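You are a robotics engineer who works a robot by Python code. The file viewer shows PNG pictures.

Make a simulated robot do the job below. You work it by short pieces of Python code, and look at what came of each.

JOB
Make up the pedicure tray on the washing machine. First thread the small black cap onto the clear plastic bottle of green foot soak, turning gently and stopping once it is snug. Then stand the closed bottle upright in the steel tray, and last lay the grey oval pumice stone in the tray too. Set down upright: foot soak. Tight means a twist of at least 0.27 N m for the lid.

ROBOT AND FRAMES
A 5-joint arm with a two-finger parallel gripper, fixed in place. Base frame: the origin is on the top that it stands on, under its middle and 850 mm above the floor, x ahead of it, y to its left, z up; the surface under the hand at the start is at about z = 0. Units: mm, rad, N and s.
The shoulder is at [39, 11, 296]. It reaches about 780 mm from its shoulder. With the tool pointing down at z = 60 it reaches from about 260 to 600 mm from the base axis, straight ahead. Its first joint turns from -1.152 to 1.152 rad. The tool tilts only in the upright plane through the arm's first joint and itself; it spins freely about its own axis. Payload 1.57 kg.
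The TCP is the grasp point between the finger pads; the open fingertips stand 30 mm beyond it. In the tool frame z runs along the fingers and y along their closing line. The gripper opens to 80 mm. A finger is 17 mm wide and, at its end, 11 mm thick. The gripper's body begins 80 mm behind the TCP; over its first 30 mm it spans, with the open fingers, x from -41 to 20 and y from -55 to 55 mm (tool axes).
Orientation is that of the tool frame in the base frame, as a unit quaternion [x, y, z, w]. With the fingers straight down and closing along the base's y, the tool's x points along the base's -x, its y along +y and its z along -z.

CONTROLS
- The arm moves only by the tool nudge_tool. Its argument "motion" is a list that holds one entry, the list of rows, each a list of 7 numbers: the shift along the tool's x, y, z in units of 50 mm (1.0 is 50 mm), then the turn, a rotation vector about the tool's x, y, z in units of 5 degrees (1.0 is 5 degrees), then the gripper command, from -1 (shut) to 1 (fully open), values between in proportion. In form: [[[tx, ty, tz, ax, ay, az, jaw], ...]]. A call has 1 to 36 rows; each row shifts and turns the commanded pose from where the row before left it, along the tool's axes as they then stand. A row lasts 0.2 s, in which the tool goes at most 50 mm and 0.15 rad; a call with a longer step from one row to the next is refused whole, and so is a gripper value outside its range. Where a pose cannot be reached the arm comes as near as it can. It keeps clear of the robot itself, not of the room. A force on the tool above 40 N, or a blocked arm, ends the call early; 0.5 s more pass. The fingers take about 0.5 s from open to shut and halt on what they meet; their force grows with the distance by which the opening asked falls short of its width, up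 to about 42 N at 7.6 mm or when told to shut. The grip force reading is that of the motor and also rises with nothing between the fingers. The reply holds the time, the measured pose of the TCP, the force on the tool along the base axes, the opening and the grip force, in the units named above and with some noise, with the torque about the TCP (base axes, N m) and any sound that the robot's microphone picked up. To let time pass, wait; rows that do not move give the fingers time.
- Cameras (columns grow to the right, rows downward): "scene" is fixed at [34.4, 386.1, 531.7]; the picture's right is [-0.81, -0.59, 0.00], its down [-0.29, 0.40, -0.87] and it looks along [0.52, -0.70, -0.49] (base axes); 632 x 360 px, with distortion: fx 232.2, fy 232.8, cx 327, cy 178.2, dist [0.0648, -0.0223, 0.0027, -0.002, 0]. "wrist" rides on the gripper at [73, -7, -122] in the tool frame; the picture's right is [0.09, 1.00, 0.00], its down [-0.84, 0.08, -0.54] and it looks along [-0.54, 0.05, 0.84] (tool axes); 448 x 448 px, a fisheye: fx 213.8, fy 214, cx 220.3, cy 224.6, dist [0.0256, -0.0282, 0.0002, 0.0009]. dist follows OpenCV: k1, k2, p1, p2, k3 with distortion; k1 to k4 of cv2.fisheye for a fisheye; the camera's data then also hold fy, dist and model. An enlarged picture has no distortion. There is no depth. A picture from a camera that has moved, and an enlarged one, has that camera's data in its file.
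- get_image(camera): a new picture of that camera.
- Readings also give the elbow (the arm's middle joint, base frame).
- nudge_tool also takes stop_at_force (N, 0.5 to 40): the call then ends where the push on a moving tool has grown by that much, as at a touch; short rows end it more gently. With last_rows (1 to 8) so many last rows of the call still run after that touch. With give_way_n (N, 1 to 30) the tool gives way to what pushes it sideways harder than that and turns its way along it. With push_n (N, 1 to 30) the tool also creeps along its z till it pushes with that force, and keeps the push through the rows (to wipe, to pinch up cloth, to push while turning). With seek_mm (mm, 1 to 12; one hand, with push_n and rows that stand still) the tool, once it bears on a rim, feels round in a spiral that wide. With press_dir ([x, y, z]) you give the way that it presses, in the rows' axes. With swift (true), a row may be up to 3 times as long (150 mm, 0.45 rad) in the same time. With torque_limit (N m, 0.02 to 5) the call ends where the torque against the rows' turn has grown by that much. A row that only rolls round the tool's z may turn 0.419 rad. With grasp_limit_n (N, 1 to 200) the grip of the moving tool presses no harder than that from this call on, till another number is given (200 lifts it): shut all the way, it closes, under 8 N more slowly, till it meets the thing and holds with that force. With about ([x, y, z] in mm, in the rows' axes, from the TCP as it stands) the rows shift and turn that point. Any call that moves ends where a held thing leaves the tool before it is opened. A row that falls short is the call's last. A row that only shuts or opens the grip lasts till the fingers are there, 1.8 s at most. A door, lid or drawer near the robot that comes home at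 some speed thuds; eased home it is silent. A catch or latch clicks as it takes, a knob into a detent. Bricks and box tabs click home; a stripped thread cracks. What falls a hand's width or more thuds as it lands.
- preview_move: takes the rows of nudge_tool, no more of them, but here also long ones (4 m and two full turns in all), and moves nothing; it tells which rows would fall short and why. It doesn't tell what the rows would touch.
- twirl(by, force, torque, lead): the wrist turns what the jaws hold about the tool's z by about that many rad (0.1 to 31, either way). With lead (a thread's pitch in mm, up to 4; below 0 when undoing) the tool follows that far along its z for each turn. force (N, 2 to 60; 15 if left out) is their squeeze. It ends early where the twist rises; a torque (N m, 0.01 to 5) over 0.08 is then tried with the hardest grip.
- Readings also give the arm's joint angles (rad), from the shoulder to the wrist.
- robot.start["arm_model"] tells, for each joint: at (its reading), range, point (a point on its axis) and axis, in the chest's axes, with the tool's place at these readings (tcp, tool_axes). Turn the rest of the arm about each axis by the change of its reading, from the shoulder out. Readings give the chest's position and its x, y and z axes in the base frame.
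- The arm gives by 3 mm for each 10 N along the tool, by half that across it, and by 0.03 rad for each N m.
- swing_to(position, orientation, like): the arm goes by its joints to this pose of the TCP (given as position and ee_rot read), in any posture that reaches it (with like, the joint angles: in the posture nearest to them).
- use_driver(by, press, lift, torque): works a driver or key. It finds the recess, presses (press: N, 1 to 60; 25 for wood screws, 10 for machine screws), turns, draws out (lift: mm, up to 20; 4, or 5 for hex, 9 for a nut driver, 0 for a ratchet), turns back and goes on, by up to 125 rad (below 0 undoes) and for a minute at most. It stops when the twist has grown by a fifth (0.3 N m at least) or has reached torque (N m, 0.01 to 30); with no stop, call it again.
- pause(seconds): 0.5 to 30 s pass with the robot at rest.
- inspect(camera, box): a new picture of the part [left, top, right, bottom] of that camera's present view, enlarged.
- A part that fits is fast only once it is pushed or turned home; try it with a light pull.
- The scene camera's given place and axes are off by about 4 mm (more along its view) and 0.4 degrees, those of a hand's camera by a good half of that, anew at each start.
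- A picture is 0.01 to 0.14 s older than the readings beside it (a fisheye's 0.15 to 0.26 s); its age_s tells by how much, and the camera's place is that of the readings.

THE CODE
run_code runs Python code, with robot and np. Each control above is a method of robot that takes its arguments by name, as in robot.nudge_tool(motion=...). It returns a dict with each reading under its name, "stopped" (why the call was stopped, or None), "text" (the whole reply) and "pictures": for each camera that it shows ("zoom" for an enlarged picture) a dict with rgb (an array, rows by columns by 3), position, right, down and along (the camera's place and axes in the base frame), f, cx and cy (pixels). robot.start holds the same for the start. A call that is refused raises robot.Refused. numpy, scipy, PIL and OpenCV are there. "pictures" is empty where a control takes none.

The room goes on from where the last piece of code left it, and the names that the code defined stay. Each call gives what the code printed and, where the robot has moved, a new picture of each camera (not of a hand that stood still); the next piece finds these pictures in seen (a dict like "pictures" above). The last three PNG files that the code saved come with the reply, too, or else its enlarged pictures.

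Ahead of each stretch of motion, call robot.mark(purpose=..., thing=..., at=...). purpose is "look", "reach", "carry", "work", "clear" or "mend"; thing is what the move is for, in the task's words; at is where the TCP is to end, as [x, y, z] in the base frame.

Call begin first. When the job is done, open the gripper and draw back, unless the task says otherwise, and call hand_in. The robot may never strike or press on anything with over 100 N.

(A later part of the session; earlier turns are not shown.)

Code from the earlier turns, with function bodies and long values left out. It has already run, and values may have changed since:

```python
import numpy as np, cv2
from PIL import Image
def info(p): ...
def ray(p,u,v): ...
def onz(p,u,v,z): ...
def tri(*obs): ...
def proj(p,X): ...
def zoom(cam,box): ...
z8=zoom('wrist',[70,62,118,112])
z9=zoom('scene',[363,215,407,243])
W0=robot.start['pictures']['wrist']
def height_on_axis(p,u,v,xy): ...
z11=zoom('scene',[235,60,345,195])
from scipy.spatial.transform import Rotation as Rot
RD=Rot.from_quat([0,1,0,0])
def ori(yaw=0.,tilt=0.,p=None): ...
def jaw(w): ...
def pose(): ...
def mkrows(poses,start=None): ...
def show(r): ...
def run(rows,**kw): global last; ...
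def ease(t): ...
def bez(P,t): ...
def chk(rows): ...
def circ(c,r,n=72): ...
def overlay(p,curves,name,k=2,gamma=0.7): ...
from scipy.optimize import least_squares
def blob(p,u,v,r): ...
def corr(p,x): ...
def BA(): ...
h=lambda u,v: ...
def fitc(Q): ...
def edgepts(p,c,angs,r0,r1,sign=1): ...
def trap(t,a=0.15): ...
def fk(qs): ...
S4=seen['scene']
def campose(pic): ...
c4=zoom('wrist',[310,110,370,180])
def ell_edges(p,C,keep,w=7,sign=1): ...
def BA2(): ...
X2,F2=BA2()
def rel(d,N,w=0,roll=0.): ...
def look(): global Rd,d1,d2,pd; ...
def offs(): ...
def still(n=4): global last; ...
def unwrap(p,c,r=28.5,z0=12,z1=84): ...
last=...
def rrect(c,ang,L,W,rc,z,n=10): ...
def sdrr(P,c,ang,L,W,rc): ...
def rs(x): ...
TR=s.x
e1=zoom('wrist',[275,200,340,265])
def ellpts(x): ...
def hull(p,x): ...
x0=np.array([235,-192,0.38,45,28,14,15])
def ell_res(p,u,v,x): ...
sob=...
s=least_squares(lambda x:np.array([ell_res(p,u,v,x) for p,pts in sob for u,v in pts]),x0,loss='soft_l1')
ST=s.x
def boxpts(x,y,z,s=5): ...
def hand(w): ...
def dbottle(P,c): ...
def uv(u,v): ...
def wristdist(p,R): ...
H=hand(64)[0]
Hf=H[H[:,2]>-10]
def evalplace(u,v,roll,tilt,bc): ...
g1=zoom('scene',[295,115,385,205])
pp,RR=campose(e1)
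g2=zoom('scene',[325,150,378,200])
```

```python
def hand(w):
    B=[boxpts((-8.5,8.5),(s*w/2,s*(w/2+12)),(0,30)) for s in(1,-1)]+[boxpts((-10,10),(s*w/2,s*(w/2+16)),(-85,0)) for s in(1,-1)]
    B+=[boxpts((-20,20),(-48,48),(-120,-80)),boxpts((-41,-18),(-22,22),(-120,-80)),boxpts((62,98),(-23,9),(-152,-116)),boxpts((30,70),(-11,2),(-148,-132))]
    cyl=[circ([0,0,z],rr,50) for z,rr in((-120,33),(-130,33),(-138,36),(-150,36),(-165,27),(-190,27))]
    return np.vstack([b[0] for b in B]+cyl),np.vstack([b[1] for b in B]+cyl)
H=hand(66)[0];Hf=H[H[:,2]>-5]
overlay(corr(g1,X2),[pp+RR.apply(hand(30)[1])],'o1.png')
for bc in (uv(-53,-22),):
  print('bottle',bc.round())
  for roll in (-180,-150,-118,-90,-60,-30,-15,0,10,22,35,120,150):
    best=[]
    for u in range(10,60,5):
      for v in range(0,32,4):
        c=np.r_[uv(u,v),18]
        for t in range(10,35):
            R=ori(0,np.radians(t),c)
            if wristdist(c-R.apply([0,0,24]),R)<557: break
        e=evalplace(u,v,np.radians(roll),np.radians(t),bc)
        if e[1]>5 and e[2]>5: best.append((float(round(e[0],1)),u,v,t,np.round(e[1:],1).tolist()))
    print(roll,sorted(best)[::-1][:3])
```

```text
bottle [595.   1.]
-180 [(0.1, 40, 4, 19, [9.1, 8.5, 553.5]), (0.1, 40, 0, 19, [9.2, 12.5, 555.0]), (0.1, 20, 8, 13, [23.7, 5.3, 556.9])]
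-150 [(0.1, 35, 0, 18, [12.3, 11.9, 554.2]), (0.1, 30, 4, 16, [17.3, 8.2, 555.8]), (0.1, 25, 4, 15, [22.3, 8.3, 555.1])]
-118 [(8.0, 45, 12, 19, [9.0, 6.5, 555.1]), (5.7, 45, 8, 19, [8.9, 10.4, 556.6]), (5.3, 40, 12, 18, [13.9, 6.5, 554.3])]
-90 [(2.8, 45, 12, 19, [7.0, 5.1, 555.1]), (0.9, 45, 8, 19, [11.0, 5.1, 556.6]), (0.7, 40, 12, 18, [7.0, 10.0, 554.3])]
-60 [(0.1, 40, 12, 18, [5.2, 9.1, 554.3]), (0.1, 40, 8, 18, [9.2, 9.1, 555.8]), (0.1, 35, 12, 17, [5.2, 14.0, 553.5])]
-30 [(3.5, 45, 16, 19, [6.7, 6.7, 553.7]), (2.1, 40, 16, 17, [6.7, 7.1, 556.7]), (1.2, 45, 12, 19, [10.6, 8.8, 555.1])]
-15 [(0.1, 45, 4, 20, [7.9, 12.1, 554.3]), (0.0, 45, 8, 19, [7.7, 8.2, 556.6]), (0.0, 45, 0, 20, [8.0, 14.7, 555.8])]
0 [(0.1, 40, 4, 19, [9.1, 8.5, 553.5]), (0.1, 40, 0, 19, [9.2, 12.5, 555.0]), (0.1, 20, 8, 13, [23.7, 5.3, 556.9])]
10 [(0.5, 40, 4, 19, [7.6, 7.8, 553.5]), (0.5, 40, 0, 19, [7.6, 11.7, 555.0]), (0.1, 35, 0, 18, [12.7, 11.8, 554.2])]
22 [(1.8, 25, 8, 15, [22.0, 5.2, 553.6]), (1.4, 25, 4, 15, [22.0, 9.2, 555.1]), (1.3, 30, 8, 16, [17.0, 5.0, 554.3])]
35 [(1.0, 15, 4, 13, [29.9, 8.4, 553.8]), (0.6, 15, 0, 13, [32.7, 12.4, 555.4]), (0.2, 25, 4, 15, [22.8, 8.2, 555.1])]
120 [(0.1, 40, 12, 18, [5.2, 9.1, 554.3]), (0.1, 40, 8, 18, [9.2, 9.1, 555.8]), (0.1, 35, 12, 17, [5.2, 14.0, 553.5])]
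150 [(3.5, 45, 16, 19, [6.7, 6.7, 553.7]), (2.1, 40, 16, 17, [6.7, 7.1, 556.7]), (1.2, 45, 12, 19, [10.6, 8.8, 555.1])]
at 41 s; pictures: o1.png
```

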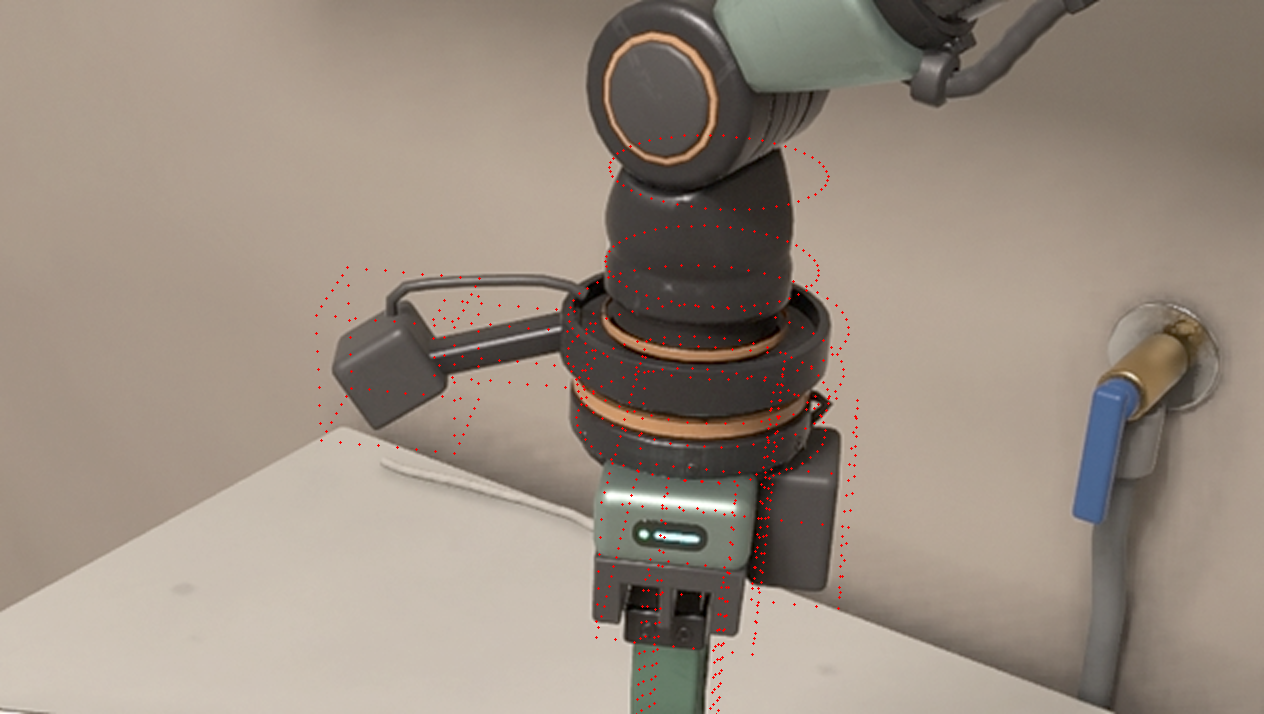

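```python
def dtray(P):
    P=P[P[:,2]<TR[6]+3]
    return np.min(-sdrr(P,TR[:2],*TR[2:6])-np.interp(P[:,2],[3,8,30],[13,9,4.5])) if len(P) else 99
def pickpose(ST,off,tp,z0):
    c=np.array([ST[0],ST[1],ST[6]]);hd=np.array([np.cos(ST[2]),np.sin(ST[2]),0]);g=c+off*hd
    R=ori(ST[2]-np.pi,tp,g);za=R.apply([0,0,1]);tip=g+za*(z0-g[2])/za[2]
    return tip-30*za,R
H=hand(66)[0];Hb=H[H[:,2]<-20]
bc=uv(-55,-25);print(bc)
for off in (0,8,13):
  pk,Rk=pickpose(ST,off,np.radians(7),7.5);SP=Rk.inv().apply(ellpts(ST)[::7]-pk)
  for roll in (-125,-118,-110,-100,-90,-80):
    best=[]
    for u in range(30,70,3):
      for v in range(8,40,2):
        g=np.r_[uv(u,v),17];az=np.arctan2(g[1],g[0])
        for t in range(10,35):
            R=ori(az+np.radians(roll),np.radians(t),g);p=g-R.apply([0,0,30])
            if wristdist(p,R)<557: break
        a=dtray(p+R.apply(SP));b=dtray(p+R.apply(H))
        if a<5 or b<5: continue
        d=dbottle(p+R.apply(Hb),bc);best.append((float(round(min(d/2,a,b),1)),u,v,t,np.round([d,a,b],1).tolist()))
    print(off,roll,sorted(best)[::-1][:2])
```

```text
[594.4230611   -2.52558649]
0 -125 [(6.8, 51, 10, 20, [13.6, 7.5, 8.3]), (6.7, 48, 12, 19, [13.5, 10.3, 6.7])]
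0 -118 [(7.2, 51, 12, 20, [14.5, 9.1, 7.3]), (6.8, 48, 12, 19, [13.5, 11.8, 8.3])]
0 -110 [(8.0, 54, 14, 20, [16.0, 8.3, 8.7]), (7.1, 51, 16, 19, [16.3, 9.0, 7.1])]
0 -100 [(5.7, 48, 16, 19, [11.3, 6.4, 7.5]), (5.5, 51, 14, 20, [11.0, 8.4, 7.6])]
0 -90 [(5.1, 54, 12, 21, [10.5, 8.2, 5.1]), (4.8, 54, 10, 21, [9.5, 10.2, 5.1])]
0 -80 [(5.0, 45, 12, 18, [9.9, 6.5, 7.3]), (3.8, 45, 10, 19, [7.6, 8.4, 7.5])]
8 -125 [(8.0, 57, 10, 21, [17.0, 8.2, 8.0]), (7.4, 57, 8, 22, [14.8, 8.4, 8.3])]
8 -118 [(8.3, 57, 10, 21, [16.6, 9.2, 9.2]), (7.3, 57, 12, 21, [17.7, 9.2, 7.3])]
8 -110 [(8.0, 54, 14, 20, [16.0, 13.4, 8.7]), (7.1, 51, 16, 19, [16.3, 14.9, 7.1])]
8 -100 [(7.2, 48, 20, 18, [14.9, 9.3, 7.2]), (6.7, 42, 22, 17, [13.3, 7.3, 6.9])]
8 -90 [(5.8, 45, 22, 18, [12.8, 5.8, 8.1]), (5.8, 45, 20, 18, [11.5, 7.8, 8.1])]
8 -80 [(6.4, 45, 20, 18, [13.2, 6.4, 7.3]), (6.1, 45, 18, 18, [12.3, 8.4, 7.3])]
13 -125 [(8.4, 60, 8, 22, [17.0, 9.3, 8.4]), (8.0, 57, 10, 21, [17.0, 12.1, 8.0])]
13 -118 [(8.3, 57, 10, 21, [16.6, 12.8, 9.2]), (7.3, 57, 12, 21, [17.7, 12.8, 7.3])]
13 -110 [(8.0, 54, 14, 20, [16.0, 16.6, 8.7]), (7.1, 51, 16, 19, [16.3, 18.6, 7.1])]
13 -100 [(7.2, 48, 20, 18, [14.9, 13.6, 7.2]), (6.7, 42, 22, 17, [13.3, 11.6, 6.9])]
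13 -90 [(7.5, 45, 24, 17, [15.0, 8.5, 7.8]), (6.6, 42, 26, 16, [15.2, 6.6, 9.6])]
13 -80 [(7.1, 45, 22, 18, [14.2, 9.3, 7.3]), (7.1, 42, 24, 17, [14.2, 7.4, 10.0])]
at 41 s; pictures: none, as the robot has not moved
```

```python
def fkpose():
    p,M=fk(last['joint angles']);return p,pose()[1]
def mk(poses): return mkrows(poses,start=fkpose())
p0,R0=fkpose();print(p0);yaw0=(R0*RD.inv()).as_euler('zyx')[0];print(yaw0)
Zb=p0[2];Wb=zoom('wrist',[186,125,262,230])
T=np.array([584.5,-1.0,230.]);N=16;poses=[]
for i in range(1,N+1):
    e=ease(i/N);q=bez([p0,[p0[0],p0[1],245],[360,3,255],[540,0,250],T],e);poses.append((q,ori(yaw0,0.009+(0.032-0.009)*e**2,q),0))
rows=mk(poses);chk(rows)
robot.mark(purpose='carry',thing='bottle of foot soak',at=[588,-2,192])
r=run(rows);print(fkpose()[0])
h1=zoom('wrist',[150,90,300,240]);h2=zoom('scene',[215,150,305,245])
cv=[rrect(TR[:2],*TR[2:])]
overlay(corr(h1,X2),cv,'o1.png');overlay(corr(h2,X2),cv,'o2.png')
```

```text
[266.0828372    6.41445437 188.96684657]
-2.6734583043665854
16 rows; max step 43.69671036893808 max turn 0.0029211329351035886
every row is in reach
clock: 44.4
position: [584.1, -1.7, 229.6]
ee_rot: [0.973, 0.231, 0.015, 0.003]
force: [0.1, 0.5, -2.4]
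ft_torque: [0.03, 0.02, -0.06]
gripper_width: 30.2
grasp_force: 42.1
joint angles: [0.003, 1.086, 0.0, 0.403, 0.0, 1.623, 2.672]
elbow: [281.1, -1.6, 394.3]
joints allow a turn about the tool's z of: [0.349, -5.585]
chest position: [-0.7, 0.0, 296.8]
chest axes: [[1.0, 0.0, 0.0], [0.0, 1.0, 0.0], [0.0, 0.0, 1.0]]
[584.18050528  -1.77937643 229.39561963]
at 44 s; pictures: scene, wrist, o1.png, o2.png
```

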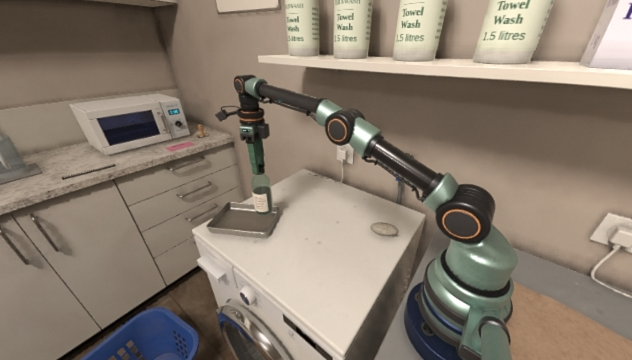

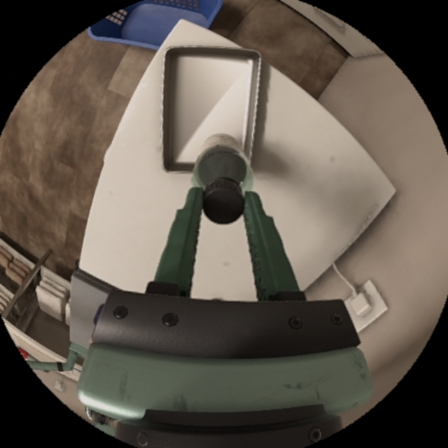

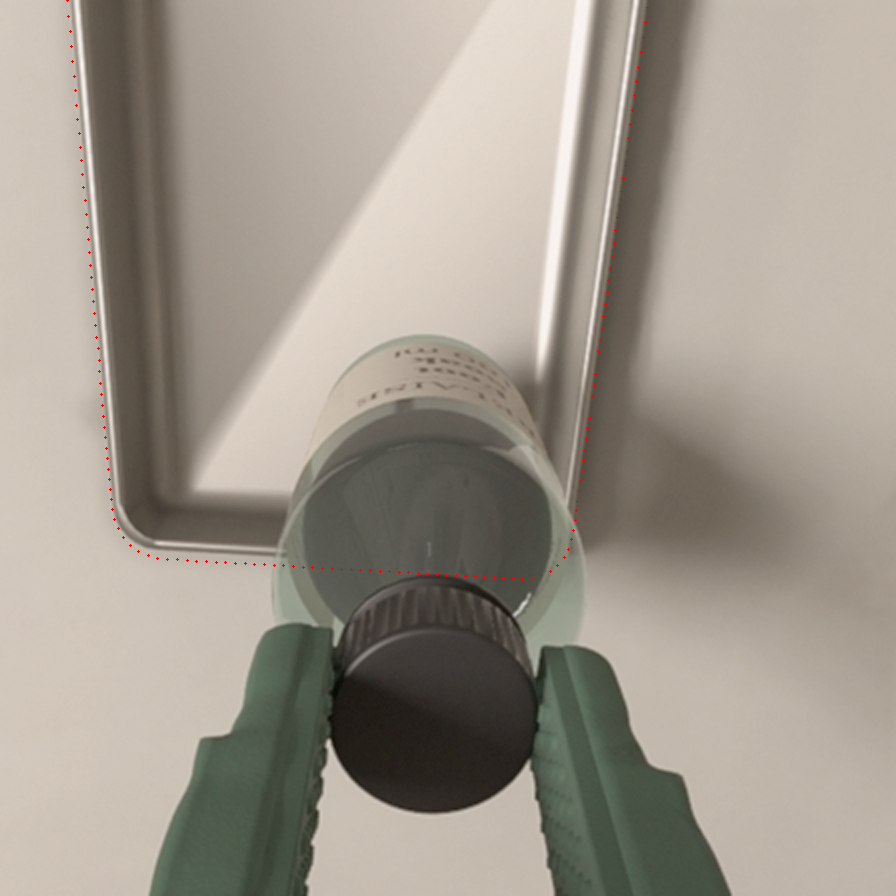

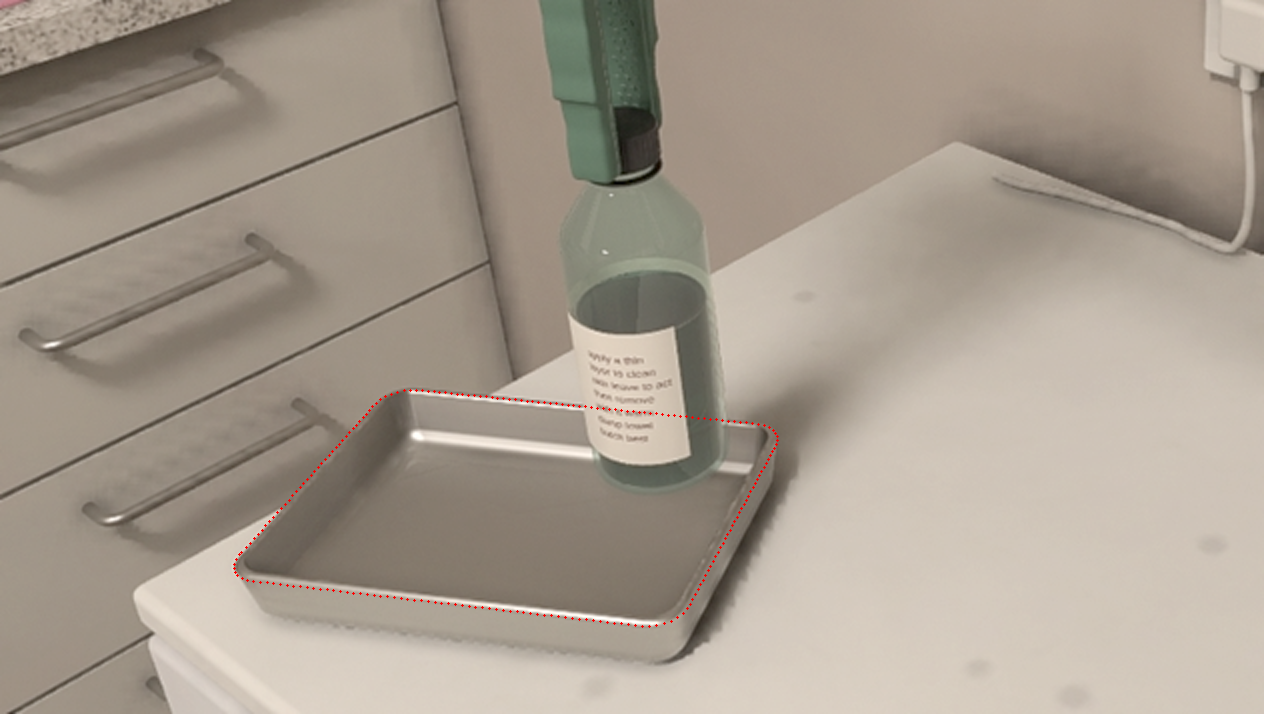

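```python
h3=zoom('wrist',[150,38,272,180]);H1=corr(h1,X2);H2=corr(h2,X2);H3=corr(h3,X2)
def touv(P):
    d=np.atleast_2d(P)[:,:2]-TR[:2];return np.c_[d@[np.cos(TR[2]),np.sin(TR[2])],d@[-np.sin(TR[2]),np.cos(TR[2])]].round(1)
for nm,pts,z in (('rim near',[(170,550),(265,555)],29.4),('rim right',[(640,20),(600,330),(580,480)],29.4),('rim left',[(72,20),(93,280),(111,480)],29.4),('floor near',[(210,491),(280,494)],4),('floor right',[(570,20),(537,340)],4),('floor left',[(164,20),(185,440)],4)):
    print(nm,touv(np.array([onz(H1,*h(*q),z) for q in pts])).tolist())
ph,Rh=campose(h1);zb=ph[2]-187.3;print(ph,zb)
Eb=[h(355,365),h(385,343),h(425,334),h(465,343),h(500,368)]
Q=np.array([onz(H1,u,v,zb+4)[:2] for u,v in Eb]);s=least_squares(lambda c:np.linalg.norm(Q-c,axis=1)-29.7,[590,0]);print('base wrist',s.x,s.fun,touv(s.x))
Q=np.array([onz(H2,*h(u,v),zb+3)[:2] for u,v in [(598,462),(615,481),(655,492),(695,484),(720,465)]]);s2=least_squares(lambda c:np.linalg.norm(Q-c,axis=1)-29.7,[590,0]);print('base scene',s2.x,s2.fun,touv(s2.x))
overlay(H1,[circ([*s.x,zb+4],29.7)],'o1.png');overlay(H3,[rrect(TR[:2],*TR[2:])],'o2.png')
```

```text
rim near [[-97.8, 53.5], [-97.6, 24.3]]
rim right [[42.1, -69.1], [-27.8, -69.9], [-69.1, -70.3]]
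rim left [[33.1, 69.6], [-23.9, 70.0], [-77.4, 69.8]]
floor near [[-85.8, 44.6], [-85.4, 22.0]]
floor right [[43.6, -55.1], [-34.5, -55.9]]
floor left [[36.7, 51.9], [-70.2, 51.9]]
[585.51100908  -2.26704484 228.6368555 ] 41.33685550235003
base wrist [589.1201969   -2.72182642] [-0.33897322  0.15316916  0.29418749 -0.0098496  -0.23221365] [[-59.8 -22.7]]
base scene [589.24884758  -5.36400587] [ 0.16597116 -1.10158457  0.59563322  0.81240741 -1.11923593] [[-60.9 -25.1]]
at 44 s; pictures: o1.png, o2.png
```

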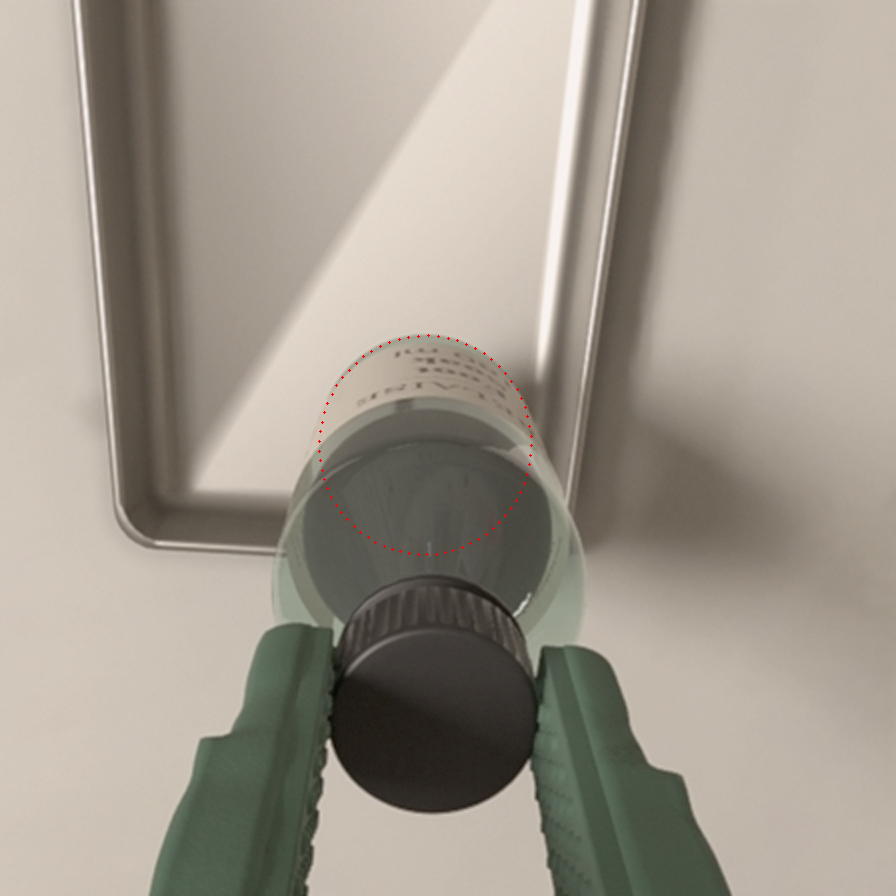

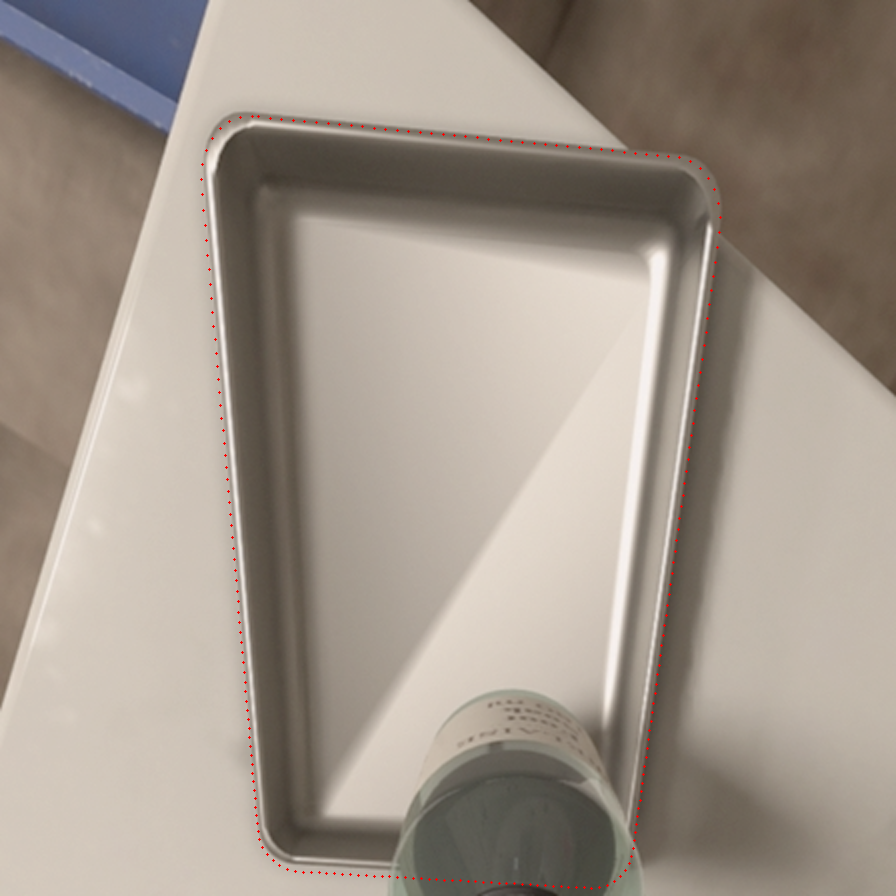

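```python
p0,R0=fkpose();poses=[]
for z,f in ((225,.3),(220,.6),(215,.8),(210,.95),(205,1),(200,1),(196.5,1),(194,1),(192.5,1),(191,1),(189.5,1),(188,1)):
    q=np.array([p0[0]+6.4*f,p0[1]+1.4*f,z]);poses.append((q,ori(yaw0,0.032-0.004*(229-z)/37,q),0))
rows=mk(poses);chk(rows)
r=run(rows,stop_at_force=3.5);print(fkpose()[0])
h1=zoom('wrist',[150,90,300,240]);h2=zoom('scene',[215,160,305,245])
```

```text
12 rows; max step 5.372411004381578 max turn 0.0024909142466852255
every row is in reach
clock: 47.2
position: [591.1, -0.4, 193.1]
ee_rot: [0.973, 0.231, 0.014, 0.003]
force: [-1.1, 0.2, -2.2]
ft_torque: [0.03, 0.0, -0.06]
gripper_width: 30.2
grasp_force: 41.9
joint angles: [0.0, 1.124, 0.0, 0.454, 0.0, 1.534, 2.674]
elbow: [285.1, -0.9, 385.5]
joints allow a turn about the tool's z of: [0.349, -5.585]
chest position: [-0.7, 0.0, 296.8]
chest axes: [[1.0, 0.0, 0.0], [0.0, 1.0, 0.0], [0.0, 0.0, 1.0]]
stopped in row 11: the force on the tool changed by as much as was asked; the commanded pose now lies on the row's line, as far along as the tool got
[ 5.90899538e+02 -2.54721468e-02  1.93432478e+02]
at 47 s; pictures: scene, wrist, 116_zoom.png, 117_zoom.png
```

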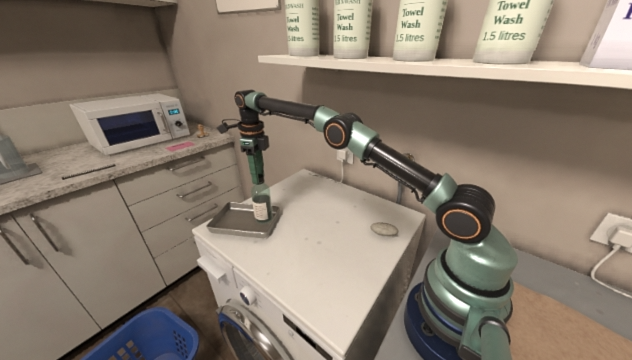

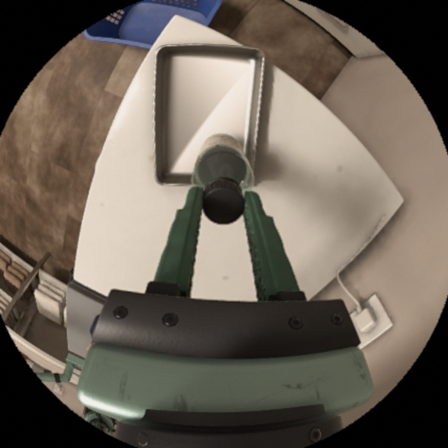

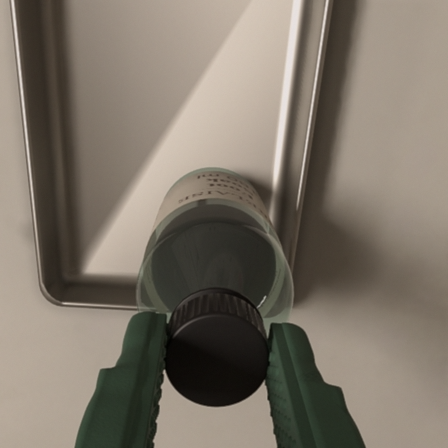

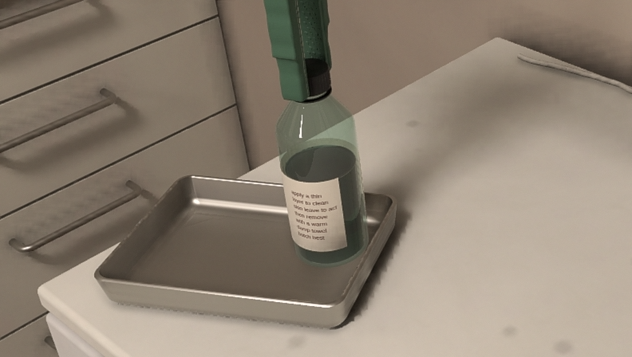

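```python
robot.mark(purpose='clear',thing='bottle of foot soak',at=[591,0,192.5])
r=run([[0,0,0.8/50,0,0,0,-1],[0,0,0,0,0,0,jaw(72)]])
k1=zoom('scene',[215,160,305,245]);k2=zoom('wrist',[150,90,300,240])
```

```text
clock: 48.3
position: [592.1, -0.2, 191.6]
ee_rot: [0.973, 0.231, 0.014, 0.004]
force: [0.0, 0.4, -0.1]
ft_torque: [0.0, 0.05, 0.01]
gripper_width: 72.1
grasp_force: 0.0
joint angles: [0.002, 1.115, 0.0, 0.471, 0.0, 1.524, 2.674]
elbow: [283.9, 0.9, 388.6]
joints allow a turn about the tool's z of: [0.349, -5.585]
chest position: [-0.7, 0.0, 296.8]
chest axes: [[1.0, 0.0, 0.0], [0.0, 1.0, 0.0], [0.0, 0.0, 1.0]]
at 48 s; pictures: scene, wrist, 120_zoom.png, 121_zoom.png
```

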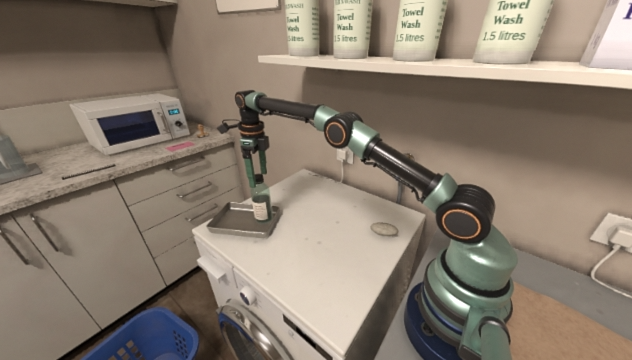

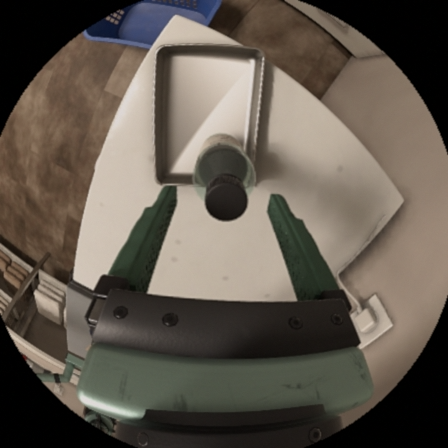

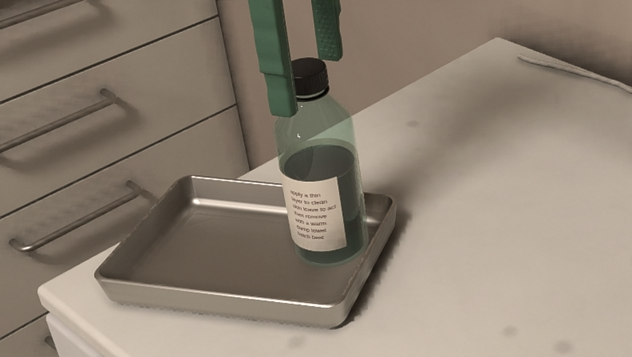

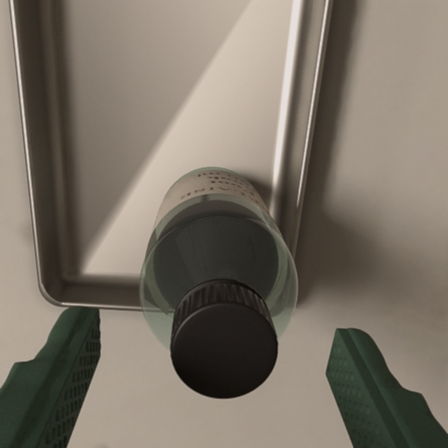

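```python
K2=corr(k2,X2)
Q=np.array([onz(K2,u,v,172.5)[:2] for u,v in edgepts(k2,(224,350),np.arange(0,181,15),40,60)]);print('cap',fitc(Q));BC=fitc(Q)[0]
pk,Rk=pickpose(ST+[0.7,0,0,0,0,0,0],6,np.radians(7),7.5);print(pk)
T=pk-Rk.apply([0,0,48]);p0,R0=fkpose();N=18;poses=[];yk=ST[2]-np.pi
for i in range(1,N+1):
    e=ease(i/N);q=bez([p0,p0+[-55,-28,45],[380,-120,200],T-Rk.apply([0,0,60])+[20,10,0],T],e)
    poses.append((q,ori(yaw0+(yk-yaw0)*e,0.028+(np.radians(7)-0.028)*e,q),72))
print(min(dbottle(q+R.apply(hand(72)[0]),BC) for q,R,_ in poses[:8]))
rows=mk(poses);chk(rows)
robot.mark(purpose='reach',thing='grey oval pumice stone',at=pk.round(1).tolist())
r=run(rows);print(fkpose()[0],T)
m1=zoom('wrist',[150,110,300,260]);M1=corr(m1,X2);print(campose(m1)[0])
i,U=hull(M1,ST);overlay(M1,[ellpts(ST)[i]],'o1.png')
m2=zoom('scene',[345,185,425,245]);M2=corr(m2,X2);i,U=hull(M2,ST);pp,RR=campose(m1)
overlay(M2,[ellpts(ST)[i],np.array([pp+RR.apply([8.3*sx,36.8*sy,30]) for sx in (1,-1) for sy in (1,-1)])],'o2.png')
```

```text
cap (array([ 5.95570687e+02, -4.72290209e-01]), np.float64(15.804143904544743))
[ 238.4801354  -190.82493118   37.27638455]
18.88947297326071
18 rows; max step 47.336837758670356 max turn 0.014886663928860943
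every row is in reach
clock: 52.2
position: [234.0, -186.2, 84.4]
ee_rot: [0.984, 0.17, 0.039, 0.043]
force: [-0.8, 0.8, 0.0]
ft_torque: [-0.01, -0.01, -0.02]
gripper_width: 72.1
grasp_force: 0.0
joint angles: [0.674, 0.154, 0.0, 2.463, 0.0, 0.41, 2.126]
elbow: [80.1, -64.0, 549.1]
joints allow a turn about the tool's z of: [0.873, -5.061]
chest position: [-0.7, 0.0, 296.8]
chest axes: [[1.0, 0.0, 0.0], [0.0, 1.0, 0.0], [0.0, 0.0, 1.0]]
[ 233.58932208 -187.13824604   84.26900126] [ 233.90742705 -187.17669027   84.91859983]
[ 235.89302751 -187.94553334   83.67396132]
at 52 s; pictures: scene, wrist, o1.png, o2.png
```

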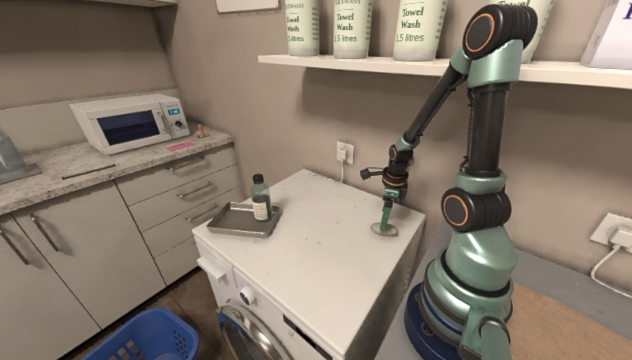

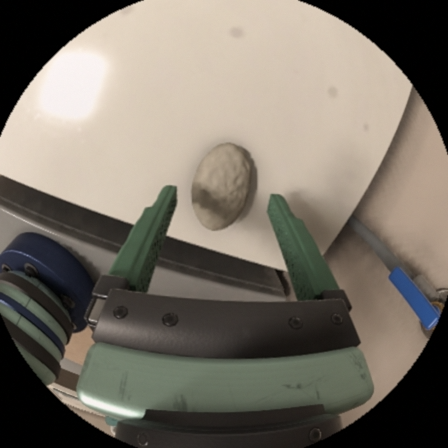

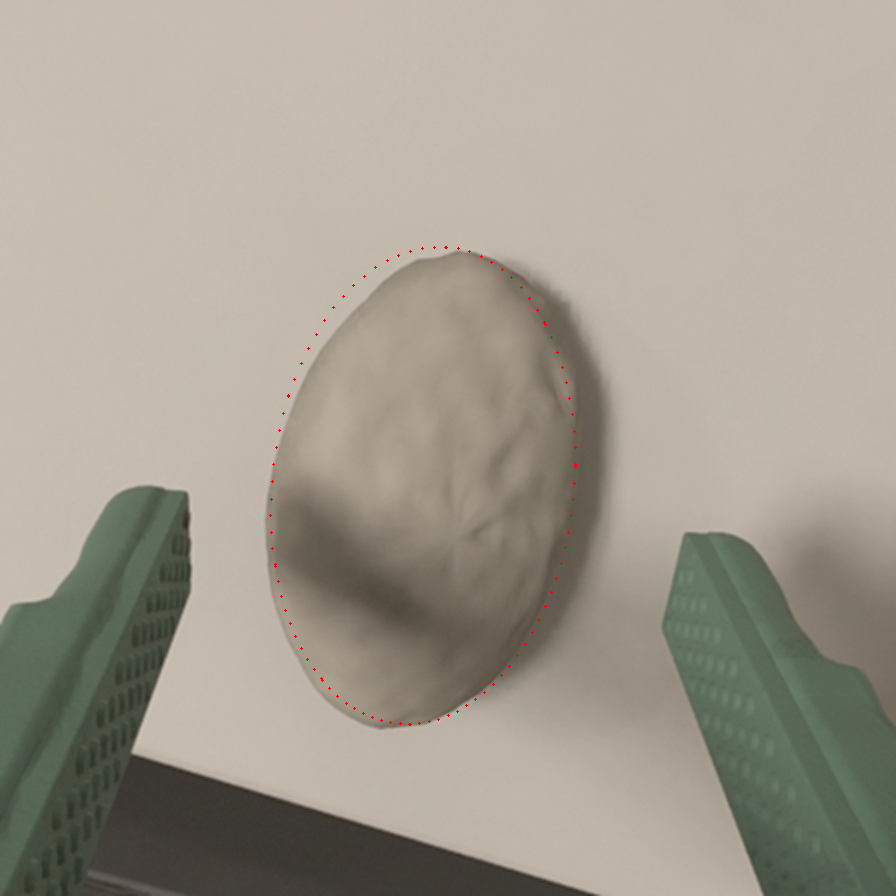

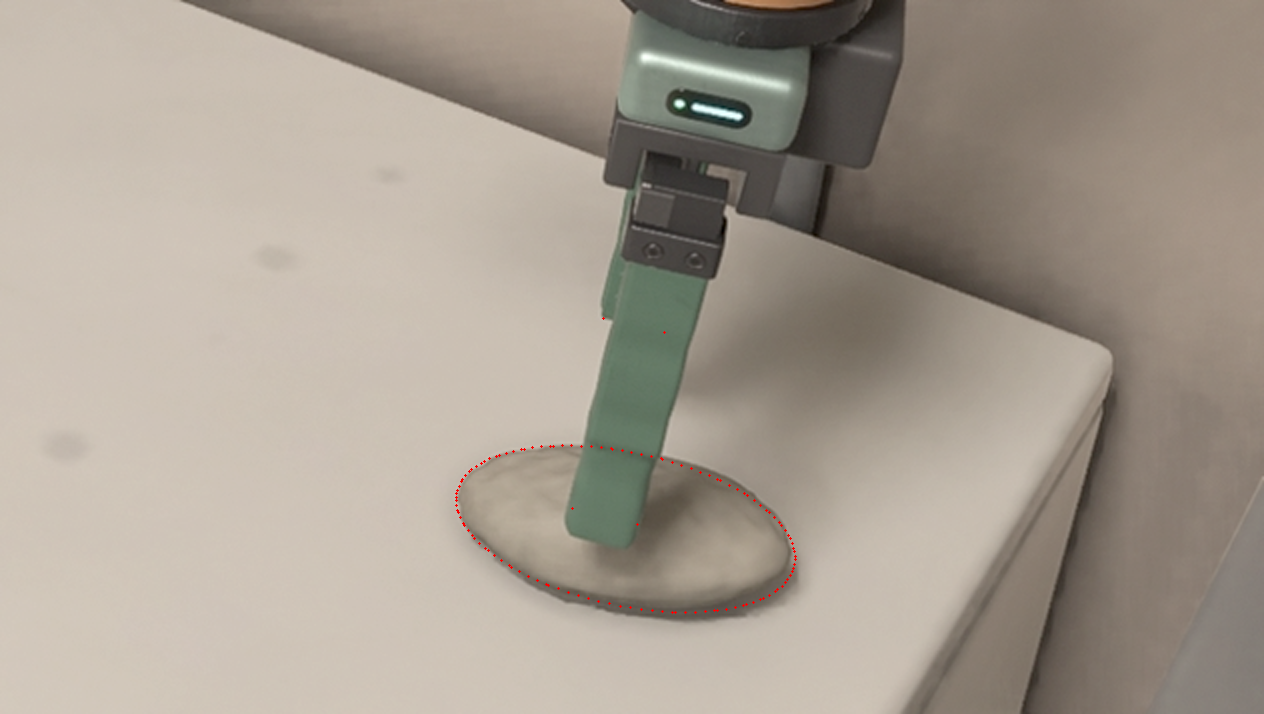

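```python
pts=[h(*q) for q in [(460,251),(415,262),(370,295),(320,352),(286,420),(266,520),(273,590),(297,655),(335,705),(385,729),(445,717),(500,675),(540,615),(562,540),(577,450),(571,380),(545,315),(505,268)]]
def mkST(y): return np.r_[y[:5],13.8,14.8]
s=least_squares(lambda y:[ell_res(M1,u,v,mkST(y)) for u,v in pts],ST[:5]);ST2=mkST(s.x);print(ST2.round(2),np.abs(s.fun).max())
pk,Rk=pickpose(ST2,4,np.radians(7),7.8);pc_,_=campose(m1);p0,R0=fkpose();T=p0+(pk-pc_);print(pk,T)
N=6;poses=[];yk2=ST2[2]-np.pi
for i in range(1,N+1):
    e=ease(i/N);q=bez([p0,T-Rk.apply([0,0,25]),T],e);poses.append((q,ori(yk+(yk2-yk)*min(1,e*1.5),np.radians(7),q),72))
rows=mk(poses);chk(rows)
robot.mark(purpose='reach',thing='grey oval pumice stone',at=T.round(1).tolist())
r=run(rows);print(fkpose()[0])
m3=zoom('wrist',[150,110,300,260]);m4=zoom('scene',[355,200,415,245]);print(campose(m3)[0])
```

```text
[ 233.19 -195.      0.26   45.55   27.71   13.8    14.8 ] 0.8261010001118592
[ 234.88848965 -192.2057136    37.57638455] [ 232.58478423 -191.3984263    38.17142449]
6 rows; max step 11.791399747616282 max turn 0.030208691640707563
every row is in reach
clock: 53.7
position: [234.0, -191.8, 38.3]
ee_rot: [0.99, 0.129, 0.042, 0.045]
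force: [-0.3, 0.2, 0.8]
ft_torque: [0.05, -0.04, 0.02]
gripper_width: 72.1
grasp_force: 0.1
joint angles: [0.686, 0.36, 0.0, 2.443, 0.0, 0.215, 2.196]
elbow: [117.7, -94.9, 528.2]
joints allow a turn about the tool's z of: [0.698, -5.061]
chest position: [-0.7, 0.0, 296.8]
chest axes: [[1.0, 0.0, 0.0], [0.0, 1.0, 0.0], [0.0, 0.0, 1.0]]
[ 233.44318683 -191.66907298   38.76395303]
[ 234.59319578 -193.37049148   37.96466334]
at 54 s; pictures: scene, wrist, 130_zoom.png, 131_zoom.png
```

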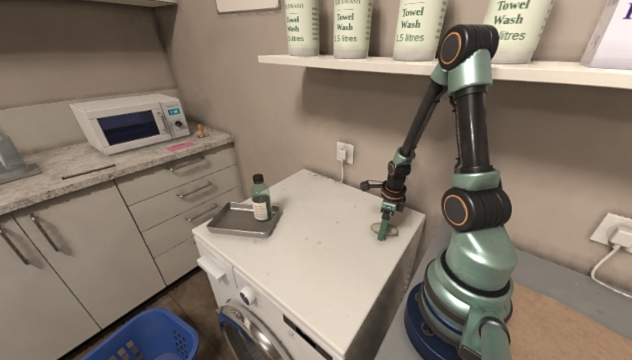

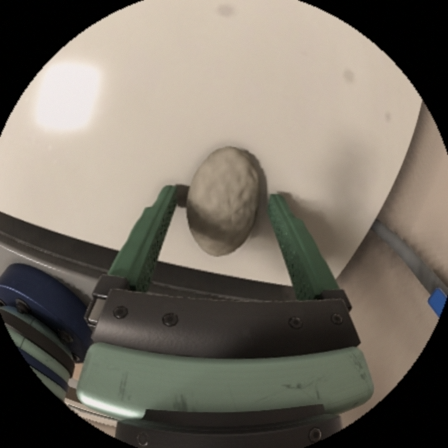

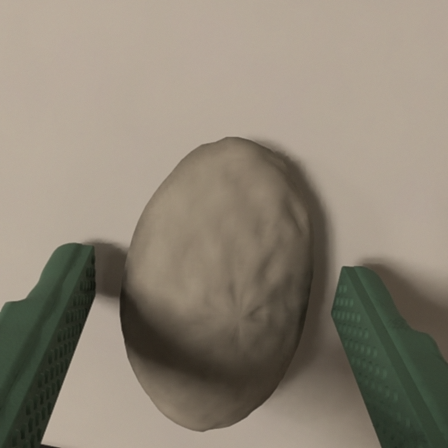

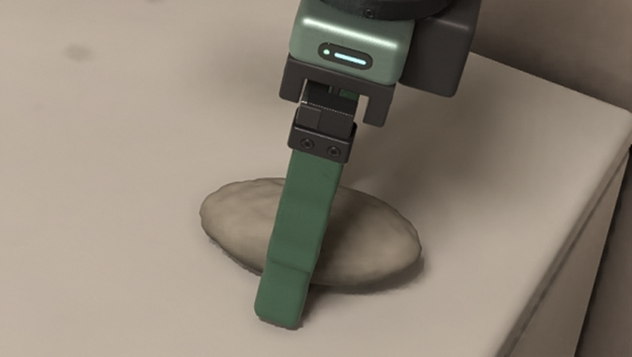

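```python
r=run([[0,0,0,0,0,0,-1]],grasp_limit_n=20)
m5=zoom('wrist',[150,115,300,265]);m6=zoom('scene',[355,200,415,245]);M5=corr(m5,X2);pg,Rg=campose(m5)
i,U=hull(M5,ST2);overlay(M5,[ellpts(ST2)[i]],'o1.png');Image.fromarray(m6['rgb']).save('o2.png')
SP=Rg.inv().apply(ellpts(ST2)[::7]-pg);print(SP.min(0),SP.max(0))
H=hand(66)[0];Hb=H[H[:,2]<-20];Hc=hand(55)[0]
for roll in (-125,-118,-110,-105,-100,-90):
    best=[]
    for u in range(36,66,3):
      for v in range(8,30,2):
        g=np.r_[uv(u,v),19];az=np.arctan2(g[1],g[0])
        for t in range(10,35):
            R=ori(az+np.radians(roll),np.radians(t),g);p=g-R.apply([0,0,30])
            if wristdist(p,R)<558: break
        a=dtray(p+R.apply(SP));b=dtray(p+R.apply(H))
        if a<5 or b<5: continue
        d=dbottle(p+R.apply(Hb),BC);best.append((float(round(min(d/2,a,b),1)),u,v,t,np.round([d,a,b,(p+R.apply(SP))[:,2].min(),(p+R.apply(Hc))[:,2].min()],1).tolist()))
    print(roll,sorted(best)[::-1][:2])
```

```text
clock: 55.2
position: [234.0, -192.0, 38.3]
ee_rot: [0.99, 0.129, 0.043, 0.045]
force: [0.1, -0.4, -0.6]
mean force: [0.03, 0.02, -0.33]
ft_torque: [-0.03, -0.02, 0.0]
gripper_width: 54.8
grasp_force: 19.6
joint angles: [0.686, 0.36, 0.0, 2.443, 0.0, 0.215, 2.196]
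elbow: [117.7, -94.9, 528.2]
joints allow a turn about the tool's z of: [0.698, -5.061]
chest position: [-0.7, 0.0, 296.8]
chest axes: [[1.0, 0.0, 0.0], [0.0, 1.0, 0.0], [0.0, 0.0, 1.0]]
[-48.71564699 -28.84504382   8.68789817] [41.8013055  26.1870465  37.39902179]
-125 [(7.6, 54, 12, 20, [15.2, 7.6, 7.9, 9.0, 6.3]), (7.0, 54, 10, 20, [14.1, 7.5, 9.9, 9.0, 6.3])]
-118 [(7.6, 54, 14, 20, [16.0, 9.1, 7.6, 9.5, 5.7]), (7.4, 54, 12, 20, [14.7, 9.1, 9.5, 9.5, 5.7])]
-110 [(7.7, 54, 16, 20, [15.4, 10.8, 8.4, 9.8, 5.3]), (7.6, 57, 14, 21, [15.1, 8.3, 9.4, 9.5, 4.7])]
-105 [(7.7, 57, 18, 20, [16.8, 7.7, 7.9, 9.9, 5.2]), (7.5, 54, 18, 20, [15.0, 7.7, 8.5, 9.9, 5.2])]
-100 [(6.8, 54, 18, 20, [13.7, 6.8, 9.3, 9.9, 5.2]), (6.7, 57, 16, 21, [13.4, 8.8, 8.5, 9.7, 4.5])]
-90 [(6.6, 57, 16, 21, [13.1, 7.1, 7.3, 9.6, 4.8]), (6.0, 57, 14, 21, [12.1, 9.1, 7.3, 9.6, 4.8])]
at 55 s; pictures: scene, wrist, o1.png, o2.png
```

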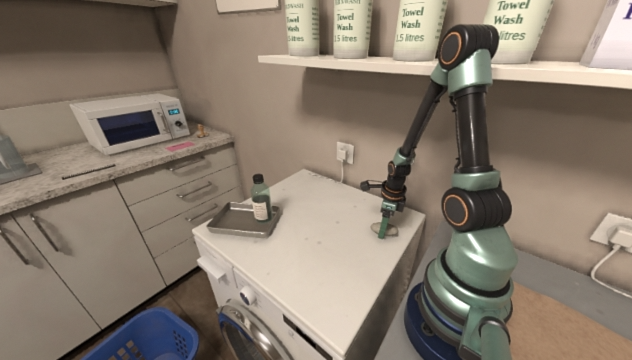

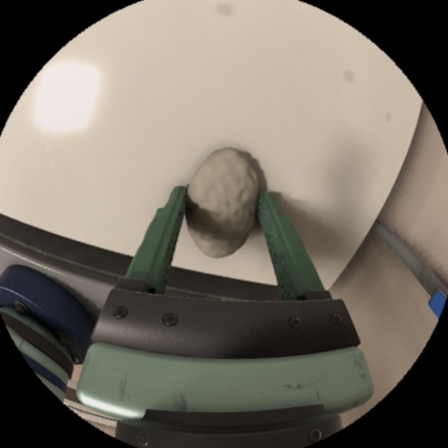

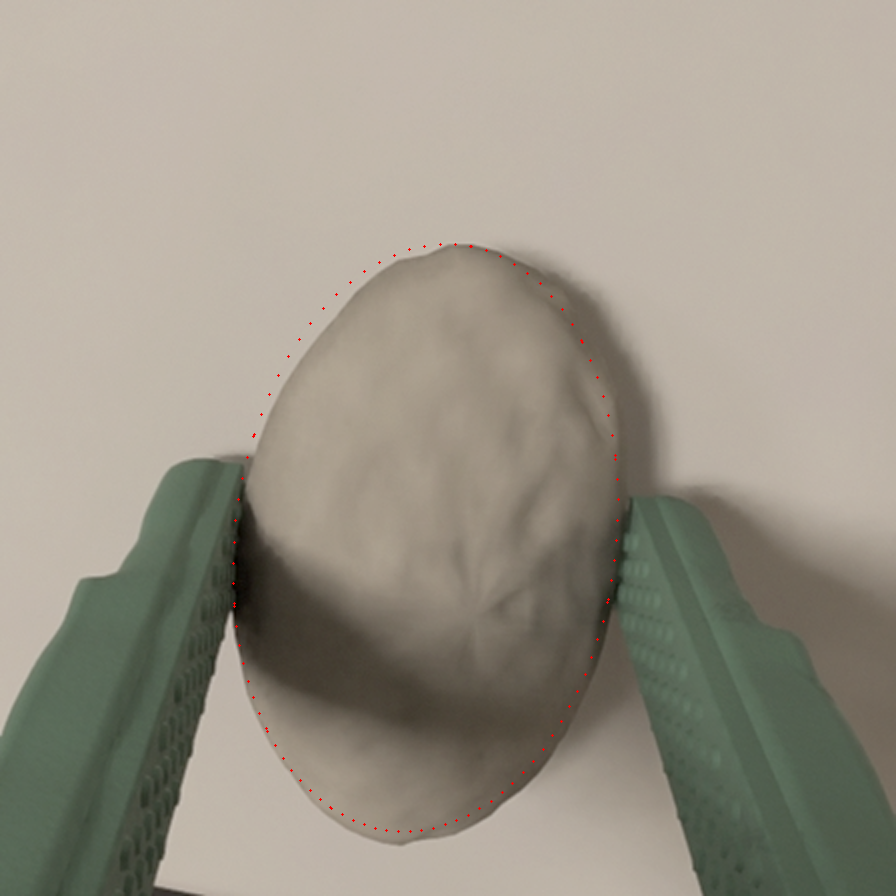

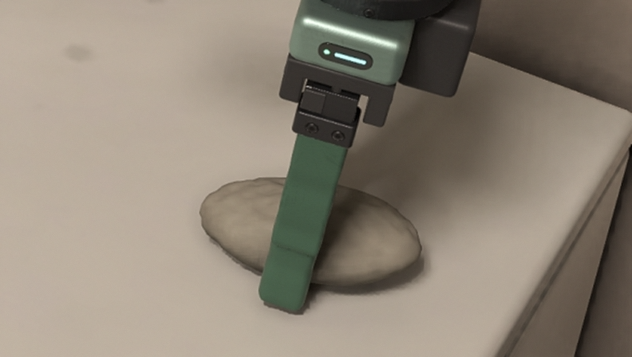

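```python
OFF=np.array([-1.3,0.5,0.8])
g=np.r_[uv(52,14),19];az=np.arctan2(g[1],g[0]);yp=az+np.radians(-118);tp=np.radians(20);Rp=ori(yp,tp,g);Pp=g-Rp.apply([0,0,30])+OFF;print(Pp,wristdist(Pp,Rp))
T=Pp+[-3,2,36];p0,R0=fkpose();N=22;poses=[];roll0=yk2-np.arctan2(p0[1],p0[0]+.7)
for i in range(1,N+1):
    e=ease(i/N);q=bez([p0,p0+[0,0,95],[370,60,130],[540,135,125],[630,100,110],T],e)
    poses.append((q,ori(np.arctan2(q[1],q[0]+.7)+roll0+(np.radians(-118)-roll0)*e,np.radians(7)+(tp-np.radians(7))*e**1.5,q),0))
for q,R,_ in poses:
    A=q+R.apply(np.vstack([Hc,SP]));print(q.round(),round(dbottle(A,BC)),round(A[:,2].min()),round(wristdist(q,R)))
rows=mk(poses);chk(rows)
```

```text
[658.99478724  81.49358227  47.99077862] 553.1562070303435
[ 233. -192.   41.] 287 4 240
[ 234. -191.   48.] 287 11 239
[ 236. -187.   58.] 286 21 236
[ 242. -178.   71.] 282 34 234
[ 252. -161.   84.] 273 47 232
[ 269. -137.   96.] 255 59 233
[ 293. -104.  106.] 231 69 241
[324. -66. 114.] 208 77 260
[362. -27. 119.] 168 82 289
[404.  11. 121.] 119 84 327
[447.  43. 122.] 80 84 368
[490.  68. 120.] 51 82 410
[529.  85. 117.] 37 79 447
[564.  95. 113.] 30 74 478
[592.  98. 108.] 23 69 503
[614.  97. 103.] 24 63 521
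[630.  94.  98.] 25 58 533
[642.  91.  94.] 28 53 540
[649.  87.  90.] 30 49 545
[653.  85.  87.] 28 45 547
[655.  84.  85.] 26 43 548
[656.  83.  84.] 26 43 549
22 rows; max step 56.28888175419174 max turn 0.1479879964360936
every row is in reach
at 55 s; pictures: scene, wrist
```

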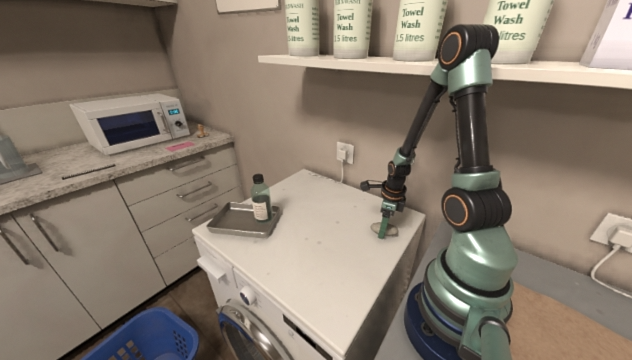

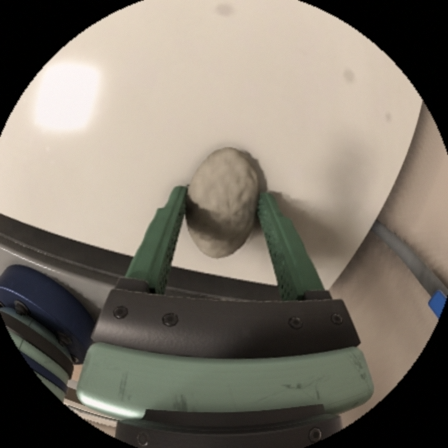

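```python
N=28;poses=[]
for i in range(1,N+1):
    e=ease(i/N);q=bez([p0,p0+[0,0,95],[370,65,130],[540,155,125],[630,110,110],T],e)
    poses.append((q,ori(np.arctan2(q[1],q[0]+.7)+roll0+(np.radians(-118)-roll0)*e,np.radians(7)+(tp-np.radians(7))*e**1.5,q),0))
print(min(dbottle(q+R.apply(np.vstack([Hc,SP])),BC) for q,R,_ in poses))
rows=mk(poses);chk(rows)
robot.mark(purpose='carry',thing='grey oval pumice stone',at=Pp.round(1).tolist())
r=run(rows);print(fkpose()[0],T)
n1=zoom('wrist',[130,100,320,290]);n2=zoom('scene',[195,140,305,245]);N1=corr(n1,X2);pn,Rn=campose(n1);print(pn)
overlay(N1,[rrect(TR[:2],*TR[2:]),circ([*BC,6],30),(pn+Rn.apply(SP))[::3]],'o1.png');overlay(corr(n2,X2),[],'o2.png')
```

```text
25.719536371704507
28 rows; max step 45.084542169322916 max turn 0.1199459911539069
every row is in reach
clock: 61.3
position: [656.0, 86.0, 82.5]
ee_rot: [0.809, 0.562, 0.154, 0.08]
force: [-0.3, 0.9, 0.1]
ft_torque: [-0.02, 0.02, 0.02]
gripper_width: 54.7
grasp_force: 18.6
joint angles: [-0.129, 1.253, 0.0, 0.625, 0.0, 0.915, 2.058]
elbow: [291.8, 40.4, 355.1]
joints allow a turn about the tool's z of: [0.873, -5.061]
chest position: [-0.7, 0.0, 296.8]
chest axes: [[1.0, 0.0, 0.0], [0.0, 1.0, 0.0], [0.0, 0.0, 1.0]]
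[654.93108069  85.01526204  83.91510856] [655.99478724  83.49358227  83.99077862]
[655.72396947  84.73665405  83.18672515]
at 61 s; pictures: scene, wrist, o1.png, o2.png
```

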